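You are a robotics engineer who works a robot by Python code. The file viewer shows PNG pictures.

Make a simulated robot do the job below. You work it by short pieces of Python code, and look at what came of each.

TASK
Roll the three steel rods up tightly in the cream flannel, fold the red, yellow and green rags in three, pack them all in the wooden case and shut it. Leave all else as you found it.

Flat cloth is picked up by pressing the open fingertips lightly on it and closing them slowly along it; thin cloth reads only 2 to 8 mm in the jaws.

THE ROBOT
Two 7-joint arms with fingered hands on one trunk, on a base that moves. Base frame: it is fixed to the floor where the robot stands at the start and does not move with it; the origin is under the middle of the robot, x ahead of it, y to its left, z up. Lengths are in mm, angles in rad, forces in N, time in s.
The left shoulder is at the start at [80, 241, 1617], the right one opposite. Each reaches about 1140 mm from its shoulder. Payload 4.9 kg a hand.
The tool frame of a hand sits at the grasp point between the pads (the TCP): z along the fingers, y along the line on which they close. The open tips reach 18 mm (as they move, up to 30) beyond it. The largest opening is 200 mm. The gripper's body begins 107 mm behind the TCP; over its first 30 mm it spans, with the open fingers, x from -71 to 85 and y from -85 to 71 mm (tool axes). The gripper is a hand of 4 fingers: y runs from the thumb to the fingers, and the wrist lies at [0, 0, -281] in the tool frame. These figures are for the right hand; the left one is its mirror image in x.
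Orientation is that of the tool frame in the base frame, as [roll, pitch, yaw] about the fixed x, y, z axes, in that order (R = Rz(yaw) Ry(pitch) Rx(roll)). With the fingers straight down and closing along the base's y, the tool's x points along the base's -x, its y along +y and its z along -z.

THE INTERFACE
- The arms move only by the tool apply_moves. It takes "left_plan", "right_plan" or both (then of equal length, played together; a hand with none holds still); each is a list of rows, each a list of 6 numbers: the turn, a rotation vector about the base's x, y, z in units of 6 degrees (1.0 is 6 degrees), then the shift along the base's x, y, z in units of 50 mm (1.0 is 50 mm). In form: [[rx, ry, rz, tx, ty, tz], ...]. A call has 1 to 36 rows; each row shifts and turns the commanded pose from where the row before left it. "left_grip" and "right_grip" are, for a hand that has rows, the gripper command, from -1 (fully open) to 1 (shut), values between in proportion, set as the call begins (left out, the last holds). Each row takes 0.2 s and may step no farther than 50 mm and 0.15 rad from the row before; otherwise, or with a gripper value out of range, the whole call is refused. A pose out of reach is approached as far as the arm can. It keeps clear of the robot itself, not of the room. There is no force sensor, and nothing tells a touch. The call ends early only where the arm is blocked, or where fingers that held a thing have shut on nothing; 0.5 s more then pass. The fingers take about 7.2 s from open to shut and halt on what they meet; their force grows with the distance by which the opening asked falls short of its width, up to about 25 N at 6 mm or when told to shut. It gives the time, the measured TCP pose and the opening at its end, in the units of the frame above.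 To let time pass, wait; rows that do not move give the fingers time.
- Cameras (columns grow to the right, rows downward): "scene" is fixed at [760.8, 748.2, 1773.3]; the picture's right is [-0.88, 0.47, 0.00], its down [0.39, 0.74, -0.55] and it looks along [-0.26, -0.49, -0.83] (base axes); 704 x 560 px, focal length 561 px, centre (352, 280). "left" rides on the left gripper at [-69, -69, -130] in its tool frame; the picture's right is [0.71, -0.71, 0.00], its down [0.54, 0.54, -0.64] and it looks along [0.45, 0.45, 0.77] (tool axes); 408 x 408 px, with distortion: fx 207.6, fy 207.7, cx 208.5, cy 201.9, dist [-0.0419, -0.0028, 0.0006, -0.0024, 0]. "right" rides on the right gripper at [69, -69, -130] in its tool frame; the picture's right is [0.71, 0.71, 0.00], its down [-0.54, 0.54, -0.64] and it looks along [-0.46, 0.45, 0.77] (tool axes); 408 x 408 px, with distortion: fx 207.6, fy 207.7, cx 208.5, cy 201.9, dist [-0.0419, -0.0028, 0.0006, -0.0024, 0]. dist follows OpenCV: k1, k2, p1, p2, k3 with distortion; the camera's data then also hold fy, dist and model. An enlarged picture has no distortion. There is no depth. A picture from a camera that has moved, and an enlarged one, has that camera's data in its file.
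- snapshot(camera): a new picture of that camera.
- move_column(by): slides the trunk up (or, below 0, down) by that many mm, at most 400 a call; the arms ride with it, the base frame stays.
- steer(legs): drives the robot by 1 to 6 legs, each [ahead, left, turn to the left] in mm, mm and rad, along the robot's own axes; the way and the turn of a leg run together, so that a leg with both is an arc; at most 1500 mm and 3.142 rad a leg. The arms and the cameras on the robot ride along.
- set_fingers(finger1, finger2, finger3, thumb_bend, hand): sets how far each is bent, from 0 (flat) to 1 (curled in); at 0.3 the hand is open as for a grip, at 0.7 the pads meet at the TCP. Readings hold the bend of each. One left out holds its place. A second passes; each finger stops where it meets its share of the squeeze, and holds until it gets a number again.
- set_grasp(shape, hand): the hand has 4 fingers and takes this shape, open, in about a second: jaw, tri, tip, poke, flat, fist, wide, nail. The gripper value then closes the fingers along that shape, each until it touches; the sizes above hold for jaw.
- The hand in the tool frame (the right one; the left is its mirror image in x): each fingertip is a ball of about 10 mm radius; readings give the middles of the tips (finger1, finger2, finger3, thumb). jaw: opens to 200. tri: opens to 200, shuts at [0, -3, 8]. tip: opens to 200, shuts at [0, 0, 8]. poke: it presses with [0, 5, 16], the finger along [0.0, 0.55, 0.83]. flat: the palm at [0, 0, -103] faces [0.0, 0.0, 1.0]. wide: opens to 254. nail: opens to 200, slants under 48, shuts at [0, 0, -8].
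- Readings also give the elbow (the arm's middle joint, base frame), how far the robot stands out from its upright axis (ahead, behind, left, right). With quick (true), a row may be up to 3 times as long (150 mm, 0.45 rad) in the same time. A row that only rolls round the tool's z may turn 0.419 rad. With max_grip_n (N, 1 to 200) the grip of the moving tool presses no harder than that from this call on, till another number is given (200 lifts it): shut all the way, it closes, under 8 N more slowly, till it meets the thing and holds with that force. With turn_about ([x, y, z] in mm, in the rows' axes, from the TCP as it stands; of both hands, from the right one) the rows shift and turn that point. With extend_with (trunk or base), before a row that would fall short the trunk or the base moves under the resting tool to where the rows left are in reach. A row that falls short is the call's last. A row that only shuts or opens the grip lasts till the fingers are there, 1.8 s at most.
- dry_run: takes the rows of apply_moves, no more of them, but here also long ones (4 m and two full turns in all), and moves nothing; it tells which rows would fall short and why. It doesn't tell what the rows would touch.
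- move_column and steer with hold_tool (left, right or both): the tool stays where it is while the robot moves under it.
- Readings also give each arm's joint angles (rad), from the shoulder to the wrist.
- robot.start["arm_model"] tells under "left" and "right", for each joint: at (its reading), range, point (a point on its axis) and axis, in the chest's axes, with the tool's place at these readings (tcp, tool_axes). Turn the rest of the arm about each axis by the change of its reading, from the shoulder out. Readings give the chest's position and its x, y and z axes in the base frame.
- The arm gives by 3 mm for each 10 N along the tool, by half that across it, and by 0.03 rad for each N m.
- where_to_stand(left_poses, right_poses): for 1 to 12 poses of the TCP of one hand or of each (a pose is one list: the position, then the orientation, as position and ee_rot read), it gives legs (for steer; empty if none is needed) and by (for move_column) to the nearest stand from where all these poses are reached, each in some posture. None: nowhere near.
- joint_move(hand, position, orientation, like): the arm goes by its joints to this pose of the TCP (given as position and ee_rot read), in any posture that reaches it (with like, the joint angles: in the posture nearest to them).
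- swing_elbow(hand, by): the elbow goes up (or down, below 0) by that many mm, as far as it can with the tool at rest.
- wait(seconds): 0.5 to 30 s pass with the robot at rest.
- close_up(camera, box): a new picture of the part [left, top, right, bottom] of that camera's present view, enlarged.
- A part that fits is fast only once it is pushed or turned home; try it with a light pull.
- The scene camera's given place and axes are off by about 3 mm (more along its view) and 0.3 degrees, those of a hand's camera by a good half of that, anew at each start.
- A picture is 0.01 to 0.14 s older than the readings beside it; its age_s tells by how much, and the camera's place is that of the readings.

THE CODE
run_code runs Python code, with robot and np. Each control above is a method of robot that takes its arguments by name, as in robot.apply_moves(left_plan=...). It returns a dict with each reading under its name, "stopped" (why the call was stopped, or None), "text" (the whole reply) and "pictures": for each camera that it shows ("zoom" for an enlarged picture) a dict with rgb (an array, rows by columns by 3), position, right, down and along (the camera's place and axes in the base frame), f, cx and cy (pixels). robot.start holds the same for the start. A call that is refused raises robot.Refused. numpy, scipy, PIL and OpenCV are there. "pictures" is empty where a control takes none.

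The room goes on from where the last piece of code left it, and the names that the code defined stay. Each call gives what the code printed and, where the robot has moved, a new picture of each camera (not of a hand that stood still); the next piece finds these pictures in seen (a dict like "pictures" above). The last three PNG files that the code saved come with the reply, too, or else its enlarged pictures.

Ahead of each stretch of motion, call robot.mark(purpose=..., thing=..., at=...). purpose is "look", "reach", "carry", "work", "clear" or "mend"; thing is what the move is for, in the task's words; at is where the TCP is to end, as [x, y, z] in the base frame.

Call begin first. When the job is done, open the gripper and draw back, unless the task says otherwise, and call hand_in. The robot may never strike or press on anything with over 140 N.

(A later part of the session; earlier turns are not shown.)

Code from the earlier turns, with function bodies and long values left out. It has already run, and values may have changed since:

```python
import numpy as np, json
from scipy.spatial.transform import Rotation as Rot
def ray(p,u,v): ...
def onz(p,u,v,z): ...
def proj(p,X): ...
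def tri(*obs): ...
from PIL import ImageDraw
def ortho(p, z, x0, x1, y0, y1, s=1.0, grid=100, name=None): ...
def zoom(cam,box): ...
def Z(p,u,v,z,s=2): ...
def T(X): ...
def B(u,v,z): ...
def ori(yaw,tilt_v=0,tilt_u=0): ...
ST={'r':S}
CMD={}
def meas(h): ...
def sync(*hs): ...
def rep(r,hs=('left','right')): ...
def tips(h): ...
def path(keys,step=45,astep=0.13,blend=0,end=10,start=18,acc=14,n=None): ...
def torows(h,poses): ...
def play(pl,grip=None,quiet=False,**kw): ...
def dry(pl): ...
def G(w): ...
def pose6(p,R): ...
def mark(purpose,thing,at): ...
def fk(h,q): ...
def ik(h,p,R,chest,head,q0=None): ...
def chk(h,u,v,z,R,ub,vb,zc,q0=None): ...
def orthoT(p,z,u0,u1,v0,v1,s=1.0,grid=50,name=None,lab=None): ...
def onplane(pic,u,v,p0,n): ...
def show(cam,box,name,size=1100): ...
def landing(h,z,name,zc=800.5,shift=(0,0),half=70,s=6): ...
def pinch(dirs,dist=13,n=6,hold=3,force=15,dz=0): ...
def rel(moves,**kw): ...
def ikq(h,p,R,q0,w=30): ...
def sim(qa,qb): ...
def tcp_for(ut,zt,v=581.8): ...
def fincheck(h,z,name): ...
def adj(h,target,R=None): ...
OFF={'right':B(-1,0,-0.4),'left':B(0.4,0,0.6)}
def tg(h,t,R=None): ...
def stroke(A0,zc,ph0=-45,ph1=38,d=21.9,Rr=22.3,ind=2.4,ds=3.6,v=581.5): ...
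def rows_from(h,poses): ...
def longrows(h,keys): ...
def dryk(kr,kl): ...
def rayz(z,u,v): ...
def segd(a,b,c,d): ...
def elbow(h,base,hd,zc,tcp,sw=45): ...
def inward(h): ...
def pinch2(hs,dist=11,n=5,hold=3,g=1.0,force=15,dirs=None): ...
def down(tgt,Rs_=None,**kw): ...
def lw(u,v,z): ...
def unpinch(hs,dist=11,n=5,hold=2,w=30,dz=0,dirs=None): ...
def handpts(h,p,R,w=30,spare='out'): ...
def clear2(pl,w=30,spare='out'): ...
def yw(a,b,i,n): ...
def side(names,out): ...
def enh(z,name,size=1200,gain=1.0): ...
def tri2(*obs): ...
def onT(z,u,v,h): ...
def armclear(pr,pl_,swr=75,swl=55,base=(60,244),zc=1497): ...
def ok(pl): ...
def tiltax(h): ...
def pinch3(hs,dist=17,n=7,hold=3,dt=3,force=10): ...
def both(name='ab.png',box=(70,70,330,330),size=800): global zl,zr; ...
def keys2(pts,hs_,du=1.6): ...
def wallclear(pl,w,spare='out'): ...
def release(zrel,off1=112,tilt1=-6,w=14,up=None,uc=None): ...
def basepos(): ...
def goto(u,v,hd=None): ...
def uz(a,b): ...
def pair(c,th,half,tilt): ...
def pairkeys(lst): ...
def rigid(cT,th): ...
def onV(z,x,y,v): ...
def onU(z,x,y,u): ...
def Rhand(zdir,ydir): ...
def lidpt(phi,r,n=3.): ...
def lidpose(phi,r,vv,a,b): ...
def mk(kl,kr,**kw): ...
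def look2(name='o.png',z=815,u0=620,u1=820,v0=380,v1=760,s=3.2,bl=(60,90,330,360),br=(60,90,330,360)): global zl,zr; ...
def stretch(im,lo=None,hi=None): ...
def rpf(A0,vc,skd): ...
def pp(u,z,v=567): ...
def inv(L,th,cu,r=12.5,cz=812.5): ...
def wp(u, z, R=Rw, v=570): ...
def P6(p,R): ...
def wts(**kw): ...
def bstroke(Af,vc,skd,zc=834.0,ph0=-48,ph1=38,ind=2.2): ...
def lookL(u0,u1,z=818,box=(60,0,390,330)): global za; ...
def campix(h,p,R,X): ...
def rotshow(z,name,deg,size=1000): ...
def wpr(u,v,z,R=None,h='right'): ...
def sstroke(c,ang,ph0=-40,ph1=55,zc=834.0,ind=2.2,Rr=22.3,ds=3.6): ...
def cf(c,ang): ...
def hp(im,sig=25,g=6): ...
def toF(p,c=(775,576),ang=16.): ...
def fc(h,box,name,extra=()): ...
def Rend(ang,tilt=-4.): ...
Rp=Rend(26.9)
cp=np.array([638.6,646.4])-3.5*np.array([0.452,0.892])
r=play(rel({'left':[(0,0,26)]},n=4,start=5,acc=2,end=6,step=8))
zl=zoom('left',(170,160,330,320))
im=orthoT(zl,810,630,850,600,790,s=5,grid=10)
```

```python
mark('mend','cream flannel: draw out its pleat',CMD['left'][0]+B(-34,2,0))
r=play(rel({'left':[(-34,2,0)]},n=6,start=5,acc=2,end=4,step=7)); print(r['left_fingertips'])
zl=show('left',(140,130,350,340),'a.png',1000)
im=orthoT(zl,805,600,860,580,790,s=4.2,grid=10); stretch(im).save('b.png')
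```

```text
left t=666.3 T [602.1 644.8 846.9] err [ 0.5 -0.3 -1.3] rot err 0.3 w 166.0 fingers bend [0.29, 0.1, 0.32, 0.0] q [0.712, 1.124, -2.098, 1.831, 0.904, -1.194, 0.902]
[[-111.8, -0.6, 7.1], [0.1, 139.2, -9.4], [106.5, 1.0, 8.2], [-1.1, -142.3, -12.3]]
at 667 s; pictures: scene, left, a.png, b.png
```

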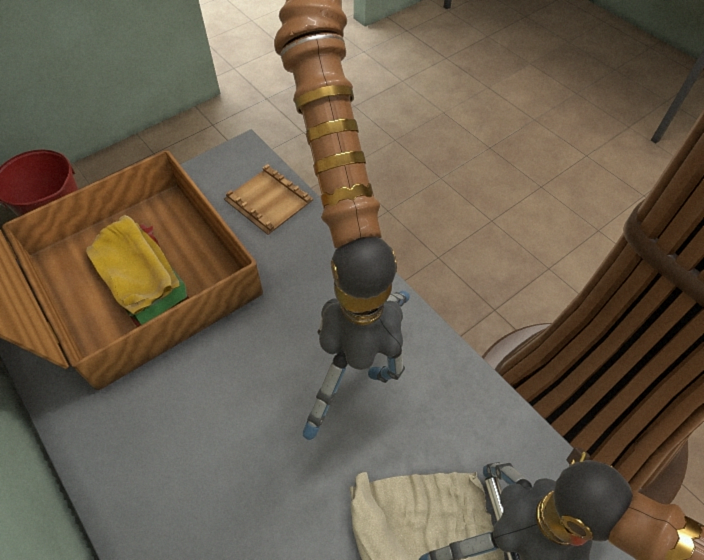

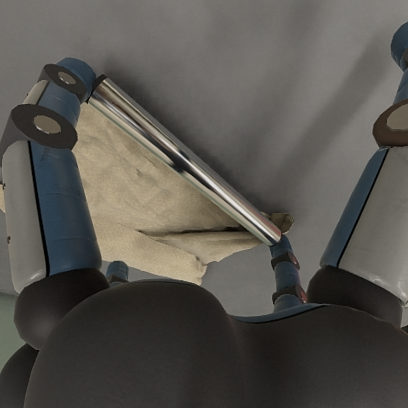

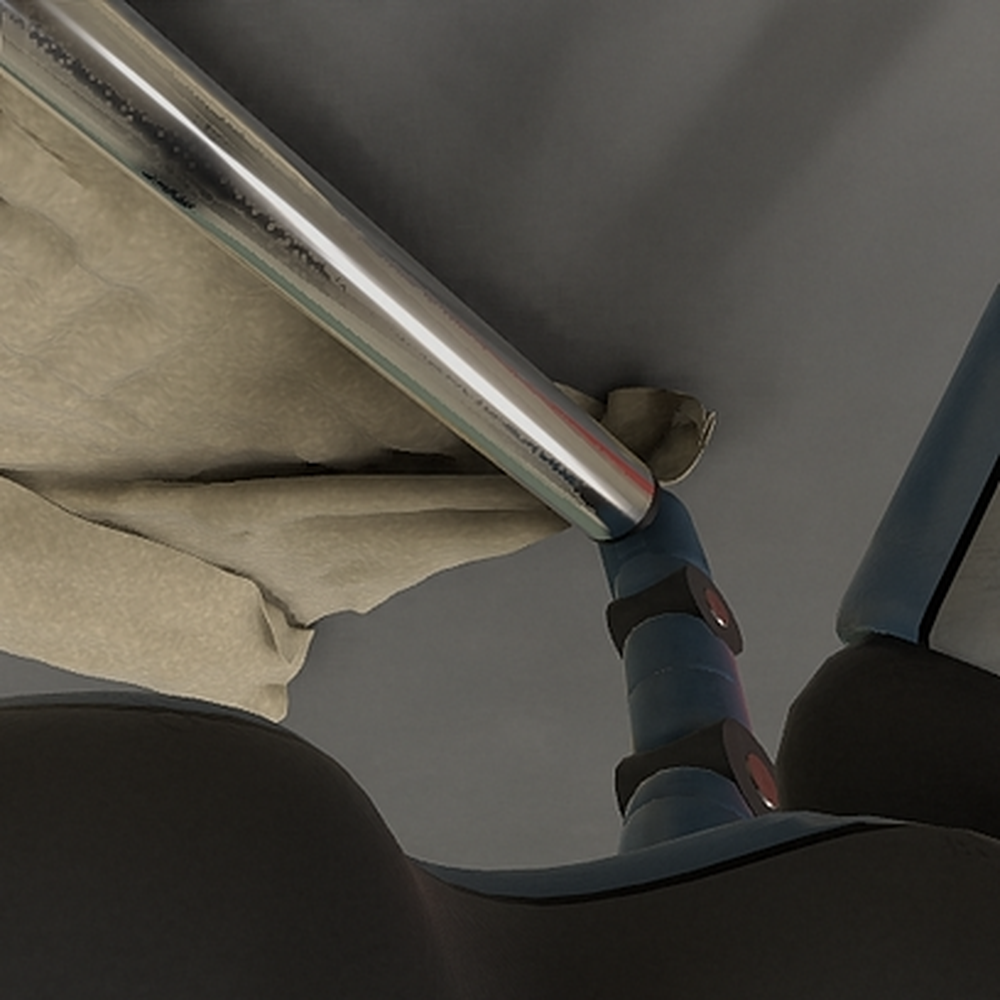

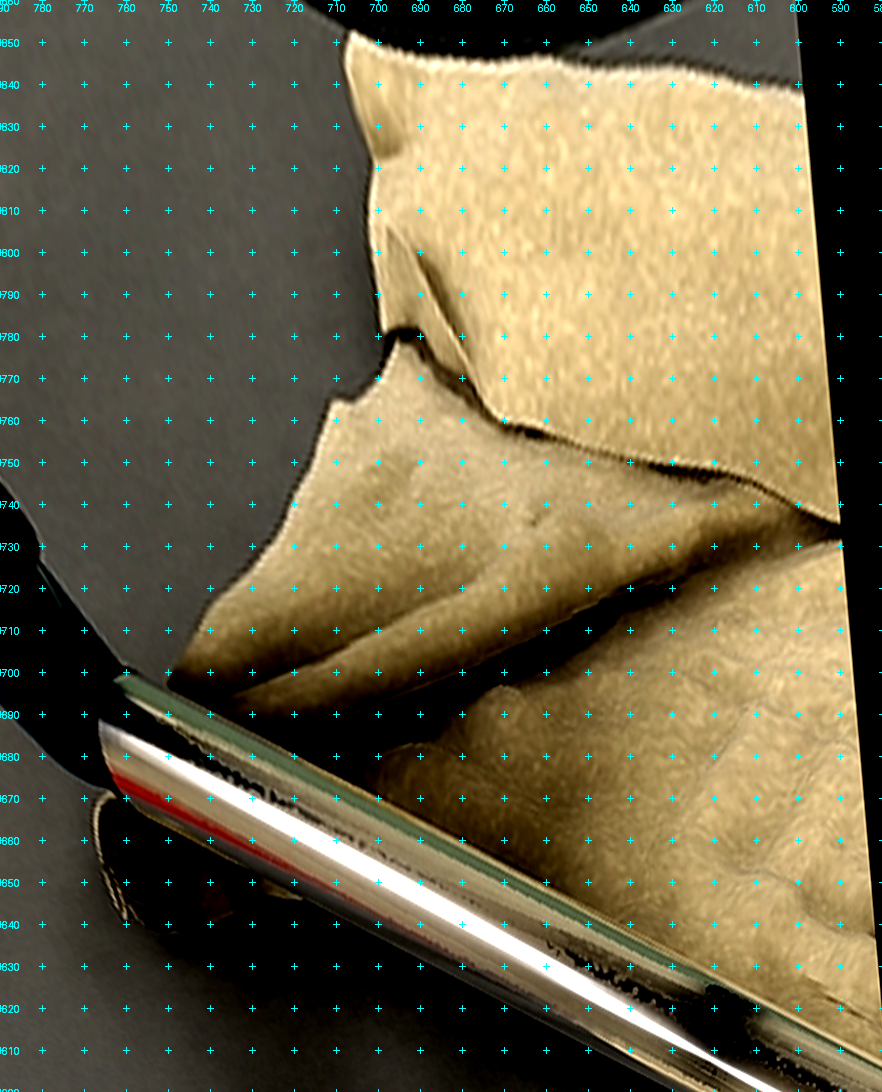

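```python
mark('mend','steel rod: free the flannel edge caught at its end',CMD['left'][0])
r=robot.set_fingers(finger2=0.75,thumb_bend=0.75,hand='left'); ST['r']=r; print(r['t'],r['left_bend'],r['left_fingertips'])
for i in range(6):
    prev=np.array(r['left_fingertips'])
    if max(r['left_fingertips'][1][1],-r['left_fingertips'][3][1])<24 : break
    r=robot.wait(seconds=1.0); ST['r']=r; print(r['t'],r['left_bend'],r['left_fingertips'])
zl=show('left',(0,0,408,408),'a.png',1100)
```

```text
667.8 [0.29, 0.36, 0.32, 0.31] [[-111.8, -0.6, 7.1], [0.0, 94.5, 10.6], [106.5, 1.0, 8.2], [-0.9, -72.1, 17.2]]
668.8 [0.29, 0.4, 0.32, 0.61] [[-111.8, -0.6, 7.1], [-0.2, 84.3, 10.8], [106.5, 1.0, 8.2], [-1.1, -54.3, 17.3]]
669.8 [0.29, 0.4, 0.32, 0.61] [[-111.8, -0.6, 7.1], [-0.2, 84.3, 10.8], [106.5, 1.0, 8.2], [-1.1, -54.3, 17.3]]
670.8 [0.29, 0.4, 0.32, 0.61] [[-111.8, -0.6, 7.1], [-0.2, 84.3, 10.8], [106.5, 1.0, 8.2], [-1.1, -54.3, 17.3]]
671.8 [0.29, 0.4, 0.32, 0.61] [[-111.8, -0.6, 7.1], [-0.2, 84.3, 10.8], [106.5, 1.0, 8.2], [-1.1, -54.3, 17.3]]
672.8 [0.29, 0.4, 0.32, 0.61] [[-111.8, -0.6, 7.1], [-0.2, 84.3, 10.8], [106.5, 1.0, 8.2], [-1.1, -54.3, 17.3]]
673.8 [0.29, 0.4, 0.32, 0.61] [[-111.8, -0.6, 7.1], [-0.2, 84.3, 10.8], [106.5, 1.0, 8.2], [-1.1, -54.3, 17.3]]
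at 674 s; pictures: scene, left, a.png
```

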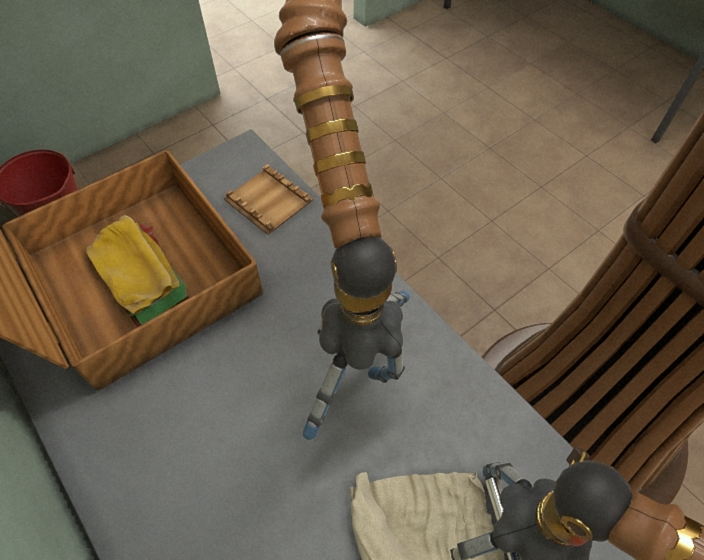

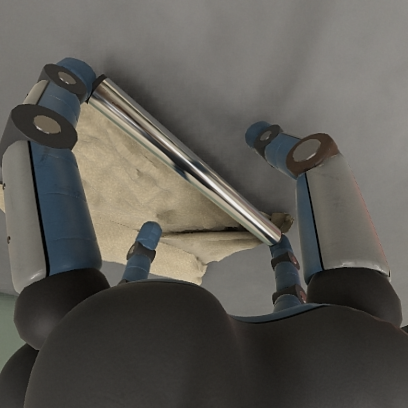

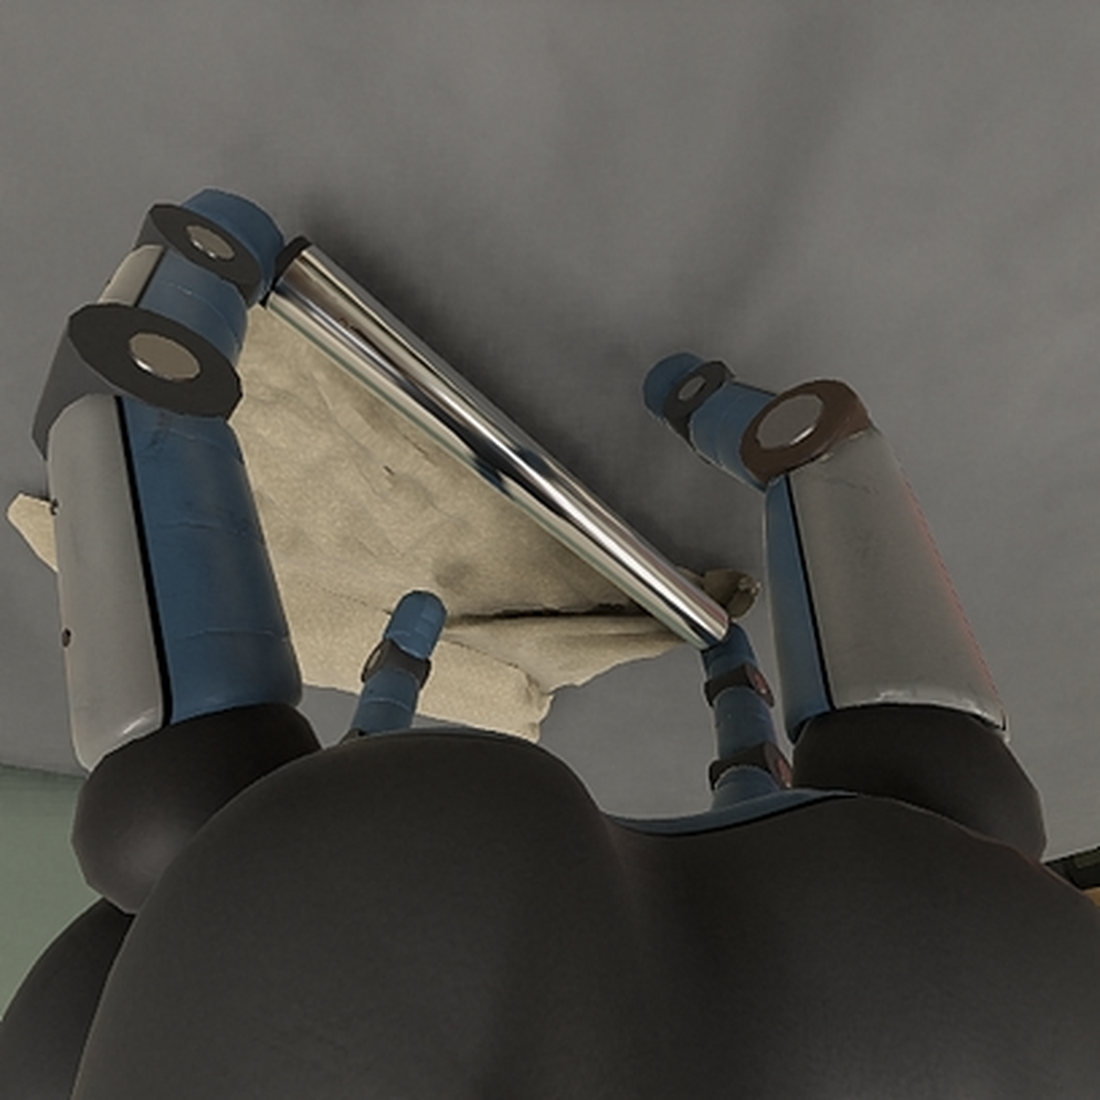

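```python
r=robot.set_fingers(finger2=0.56,thumb_bend=0.58,hand='left'); ST['r']=r; print(r['t'],r['left_bend'],r['left_fingertips'])
r=robot.set_fingers(finger2=0.72,thumb_bend=0.72,hand='left'); ST['r']=r; print(r['t'],r['left_bend'],r['left_fingertips'])
zl=fc('left',(60,40,360,340),'a.png')
```

```text
674.8 [0.29, 0.54, 0.32, 0.57] [[-111.8, -0.6, 7.1], [0.0, 49.1, 9.3], [106.5, 1.0, 8.2], [-0.4, -46.5, 11.6]]
676.0 [0.29, 0.6, 0.32, 0.7] [[-111.3, 2.0, 7.3], [0.4, 31.0, 11.8], [105.6, 2.7, 8.2], [0.1, -9.1, 8.4]]
at 676 s; pictures: scene, left, a.png
```

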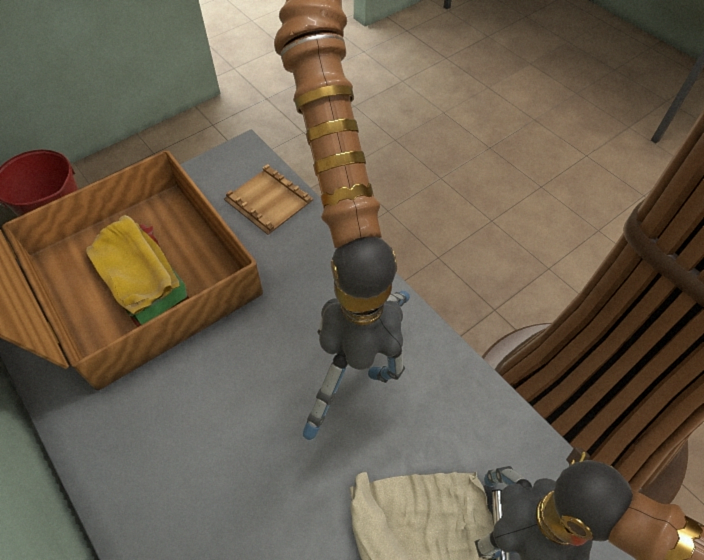

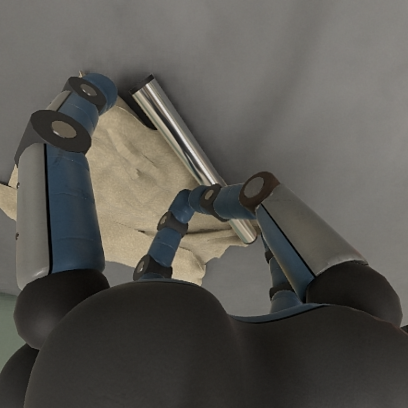

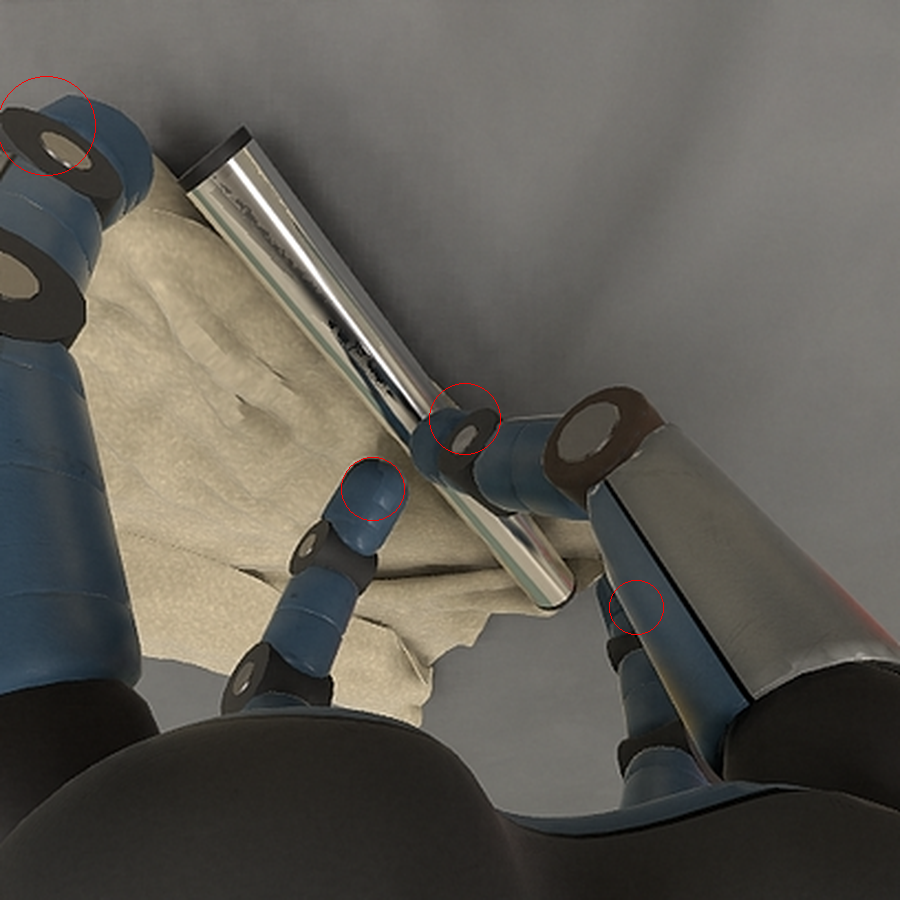

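```python
zl=show('left',(0,0,408,408),'a.png',1100)
im=orthoT(zl,812,520,860,410,790,s=3,grid=20); stretch(im).save('b.png')
zs=show('scene',(340,430,530,560),'s.png',1100)
```

```text
at 676 s; pictures: a.png, b.png, s.png
```

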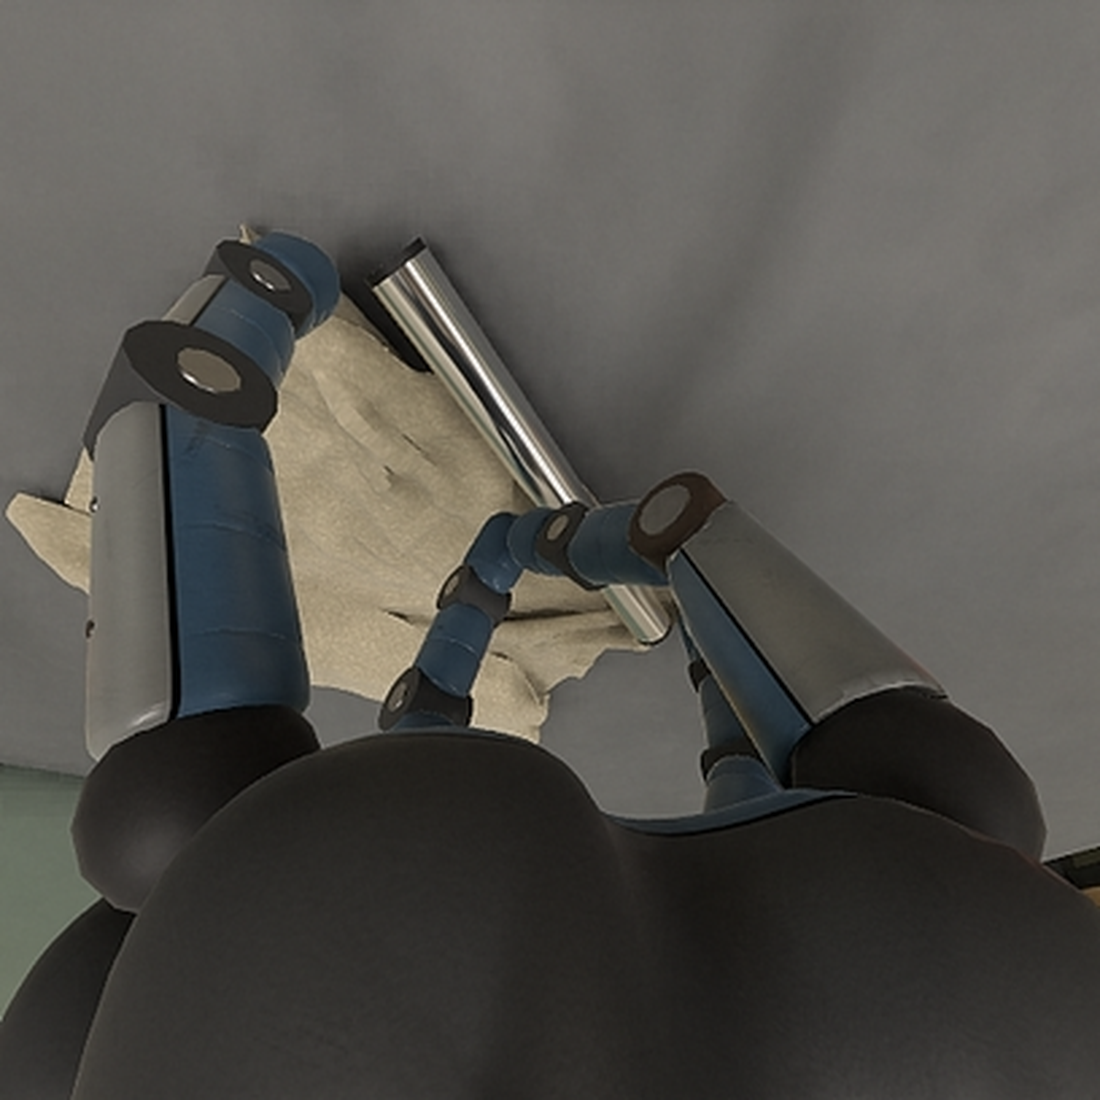

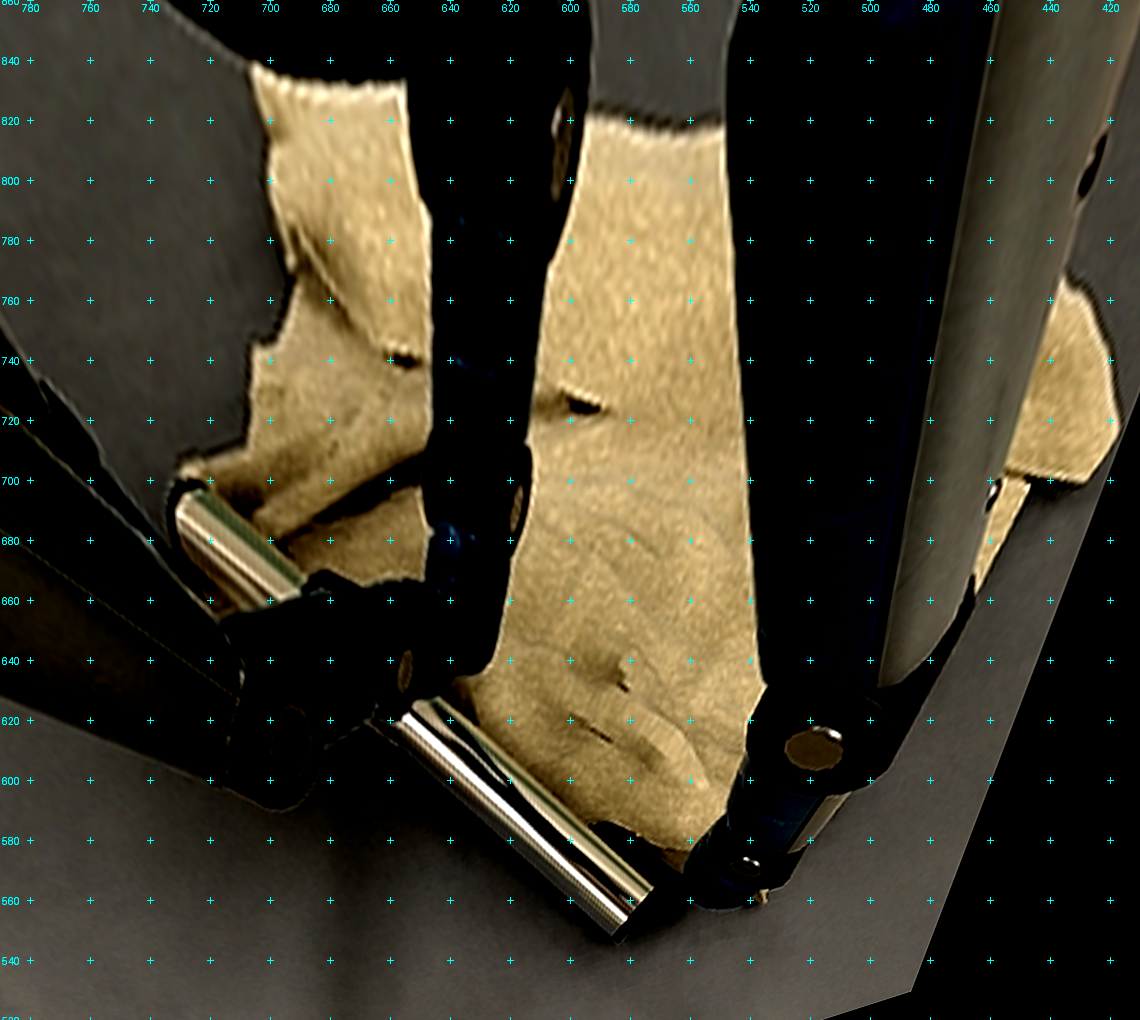

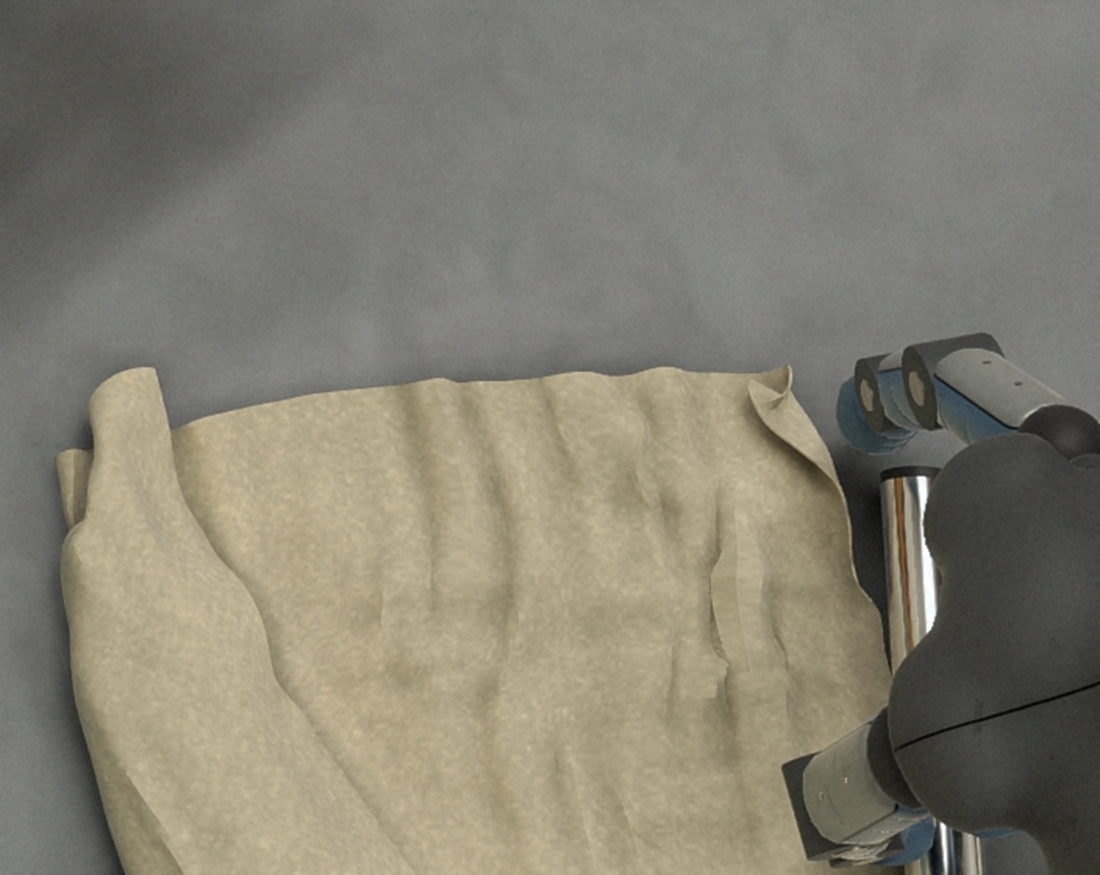

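```python
Rp=ori(-132)
mark('mend','steel rod: set it beside the other two',B(620,650,822))
pl=path({'left':[tg('left',(610,648,858),ori(-122,-1)),tg('left',(620,650,860),Rp)]},blend=4,step=8,start=6,end=4,acc=3,n=7)
r=play(pl,grip={'left':G(40)},max_grip_n=18); print(r['left_fingertips'])
zl=show('left',(60,20,360,320),'a.png',1100)
im=orthoT(zl,812,530,720,550,760,s=5,grid=10);dr=ImageDraw.Draw(im)
for q in tips('left'):
    x=(760-q[1])*5;y=(720-q[0])*5; dr.ellipse([x-50,y-50,x+50,y+50],outline=(255,0,0))
im.save('b.png')
```

```text
left t=678.2 T [620.2 650.3 860. ] err [ 1.2  0.5 -1.4] rot err 0.1 w 39.6 tip bend [0.0, 0.62, 0.0, 0.62] q [0.644, 1.197, -2.084, 1.766, 1.061, -1.183, 0.597]
[[-146.4, 0.1, -12.6], [-0.1, 29.8, 7.6], [145.7, -0.1, -13.2], [-0.7, -29.0, 7.7]]
at 678 s; pictures: scene, left, a.png, b.png
```

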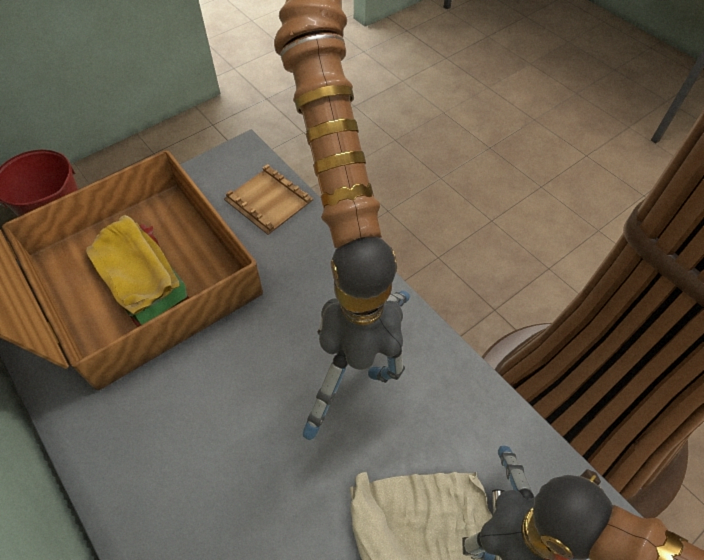

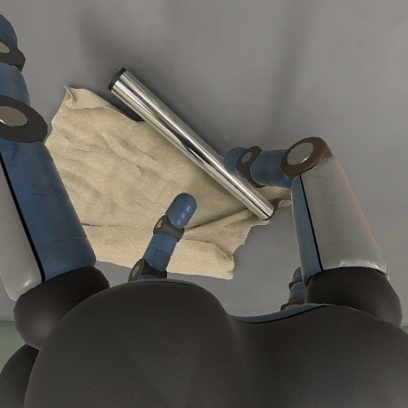

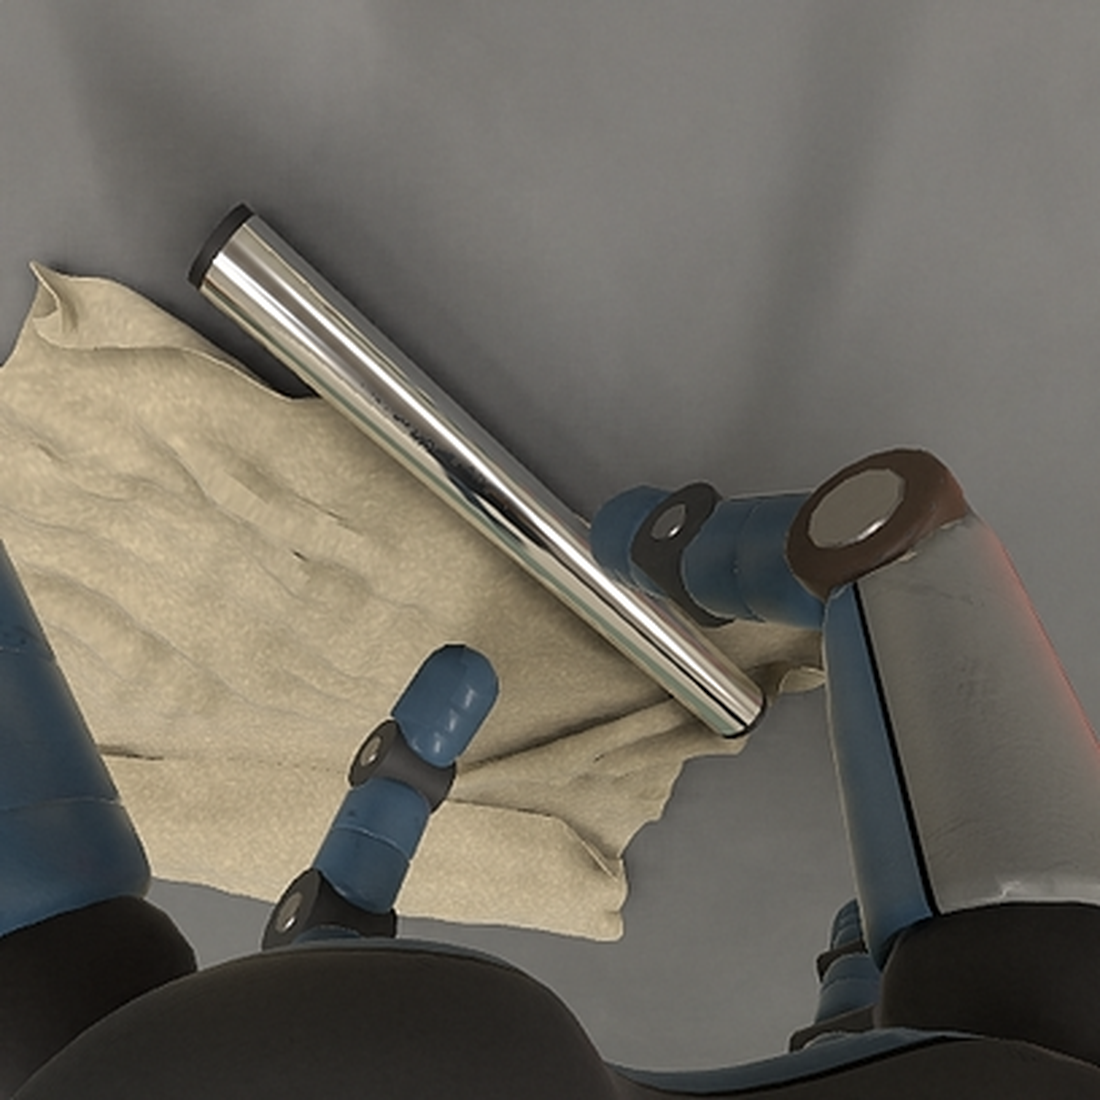

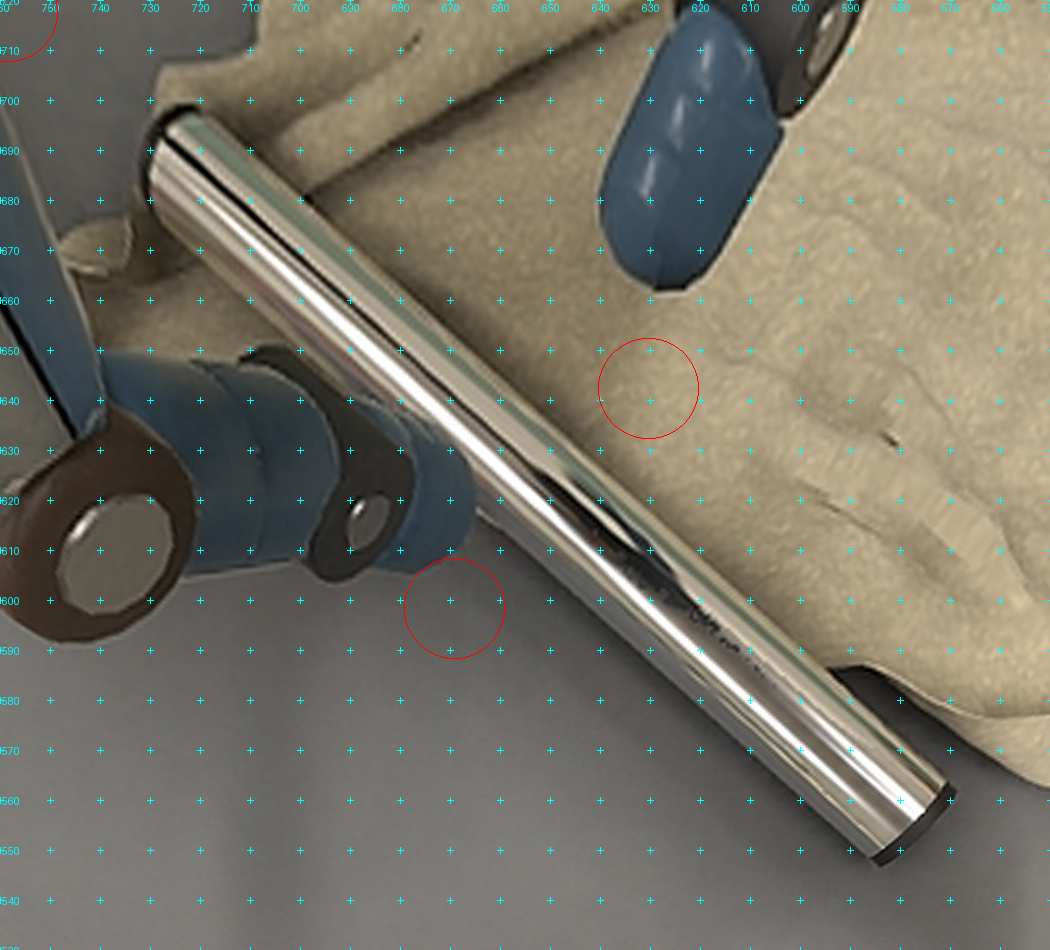

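```python
OFF['left']=meas('left')[0]-CMD['left'][0]
r=play(path({'left':[tg('left',(620.5,650,834),Rp),tg('left',(620.5,650,820.2),Rp)]},blend=2,step=14,start=8,end=3,acc=4),quiet=True)
r=play({'left':[CMD['left']]*3},grip={'left':1.0},max_grip_n=18); print(r['left_fingertips'])
r=play(rel({'left':[(0,0,30)]},n=4,start=5,acc=3,end=7,step=10)); print(r['left_fingertips'])
zl=show('left',(0,0,408,408),'a.png',1100)
im=orthoT(zl,815,690,860,410,740,s=3.8,grid=10); stretch(im).save('b.png')
zs=show('scene',(340,430,530,560),'s.png',1100)
```

```text
left t=681.6 T [619.8 649.6 819.9] err [ 0.5  0.1 -1.7] rot err 0.2 w 14.7 tip bend [0.21, 0.68, 0.2, 0.67] q [0.623, 1.152, -2.117, 1.688, 1.033, -1.134, 0.579]
[[-124.2, -0.3, 2.4], [-0.5, 15.5, 8.0], [125.0, 0.3, 0.6], [-0.8, -18.2, 8.1]]
left t=682.9 T [619.9 649.4 850.2] err [ 0.6 -0.1 -1.4] rot err 0.2 w 14.7 tip bend [0.26, 0.68, 0.26, 0.67] q [0.635, 1.192, -2.096, 1.749, 1.058, -1.168, 0.597]
[[-114.4, -0.6, 6.1], [-0.5, 15.5, 8.0], [115.7, 0.3, 6.4], [-0.8, -18.2, 8.1]]
at 683 s; pictures: scene, left, a.png, b.png, s.png
```

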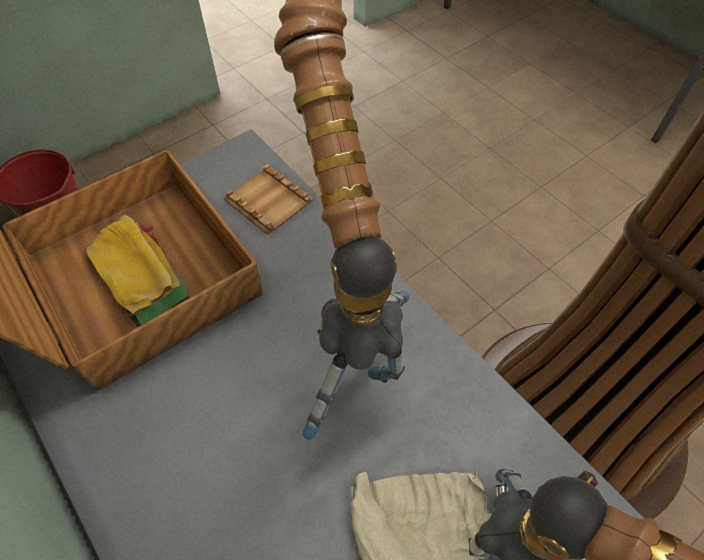

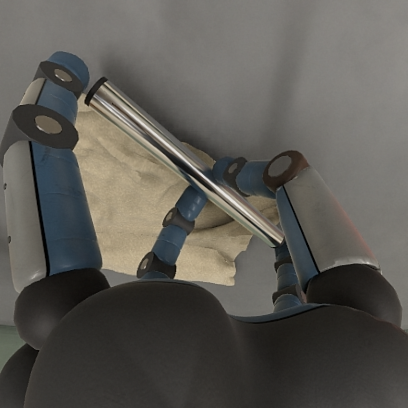

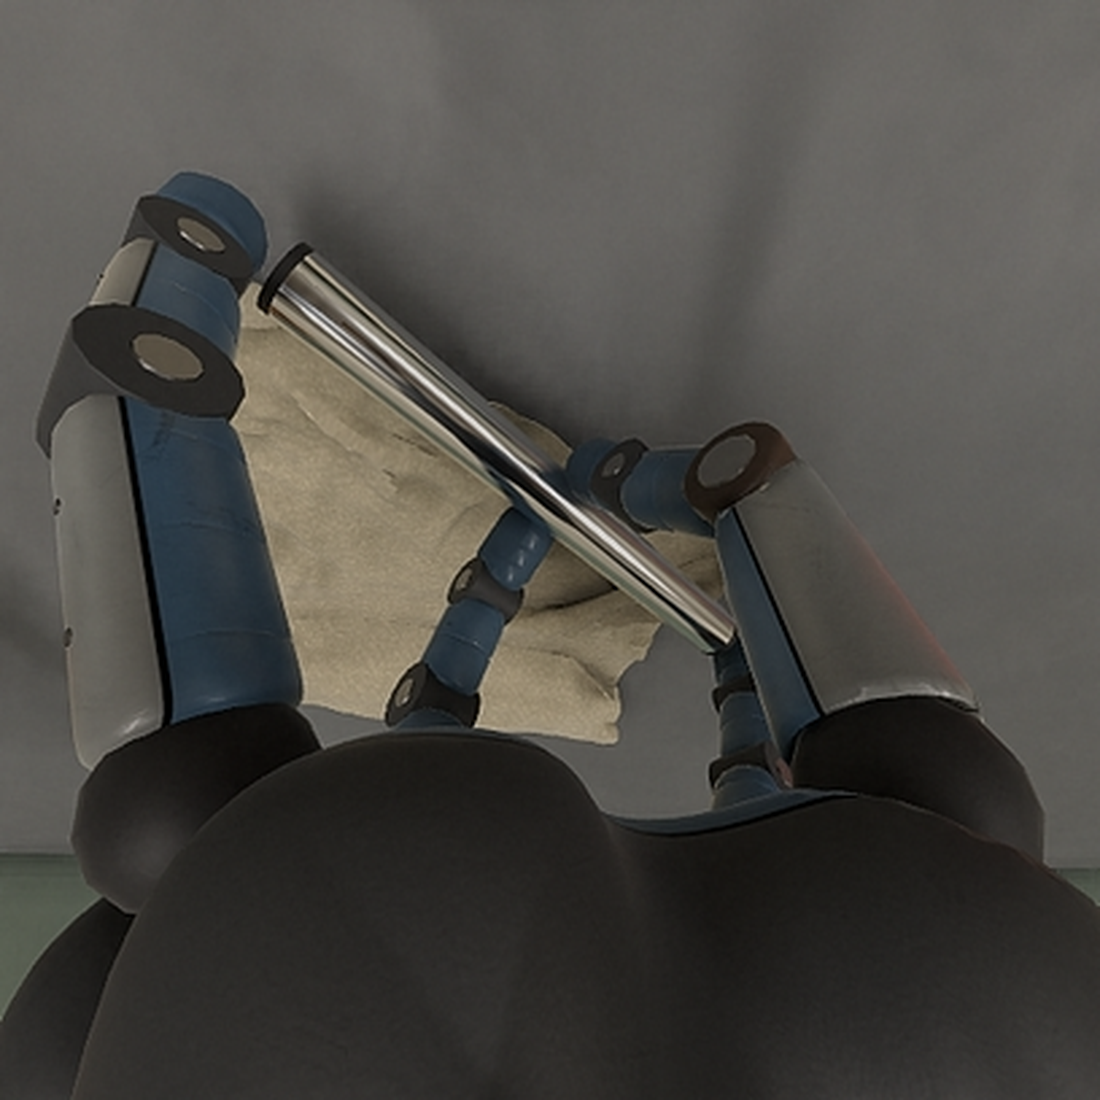

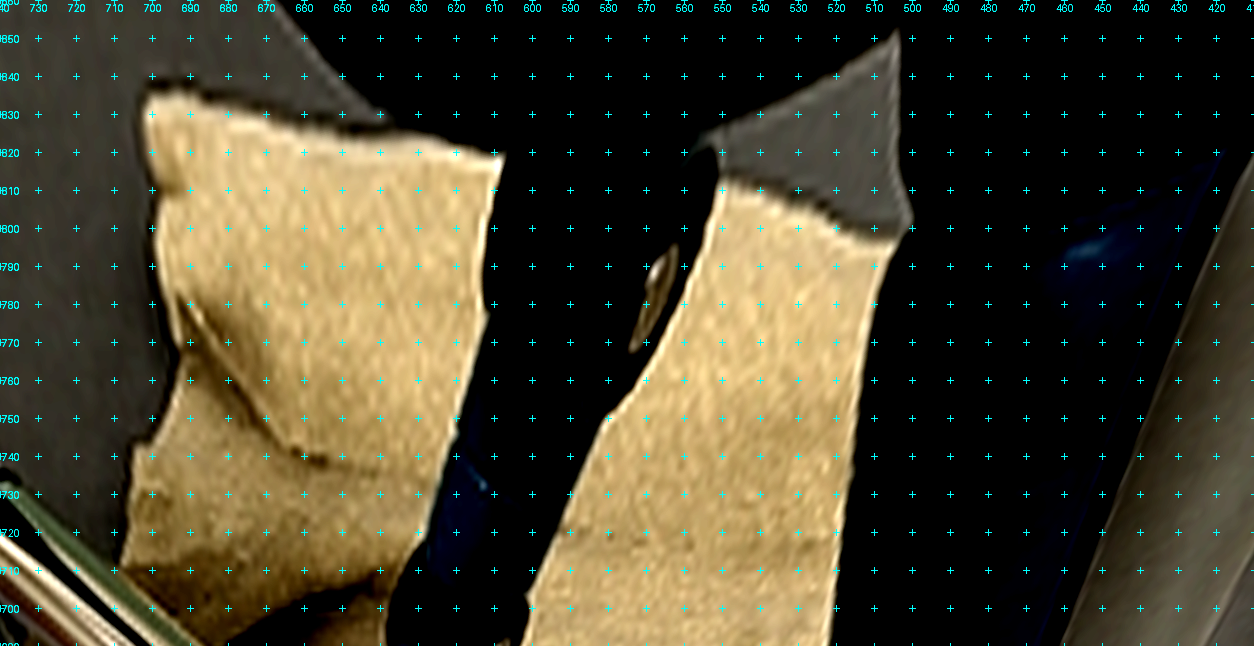

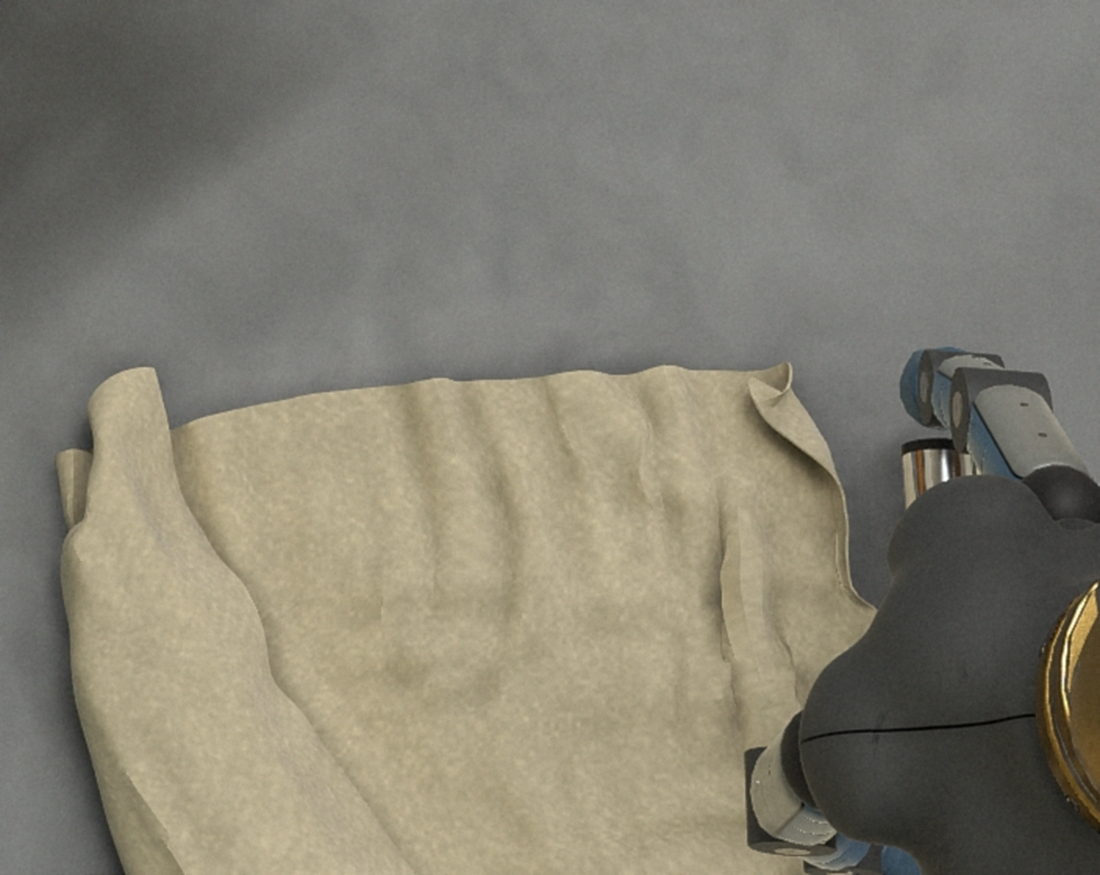

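```python
za=show('left',(150,125,260,235),'a.png',1100)
zb=show('right',(225,215,335,305),'c.png',1000)
im=orthoT(zl,803,560,760,520,760,s=4.5,grid=10); stretch(im).save('b.png')
```

```text
at 683 s; pictures: a.png, c.png, b.png
```

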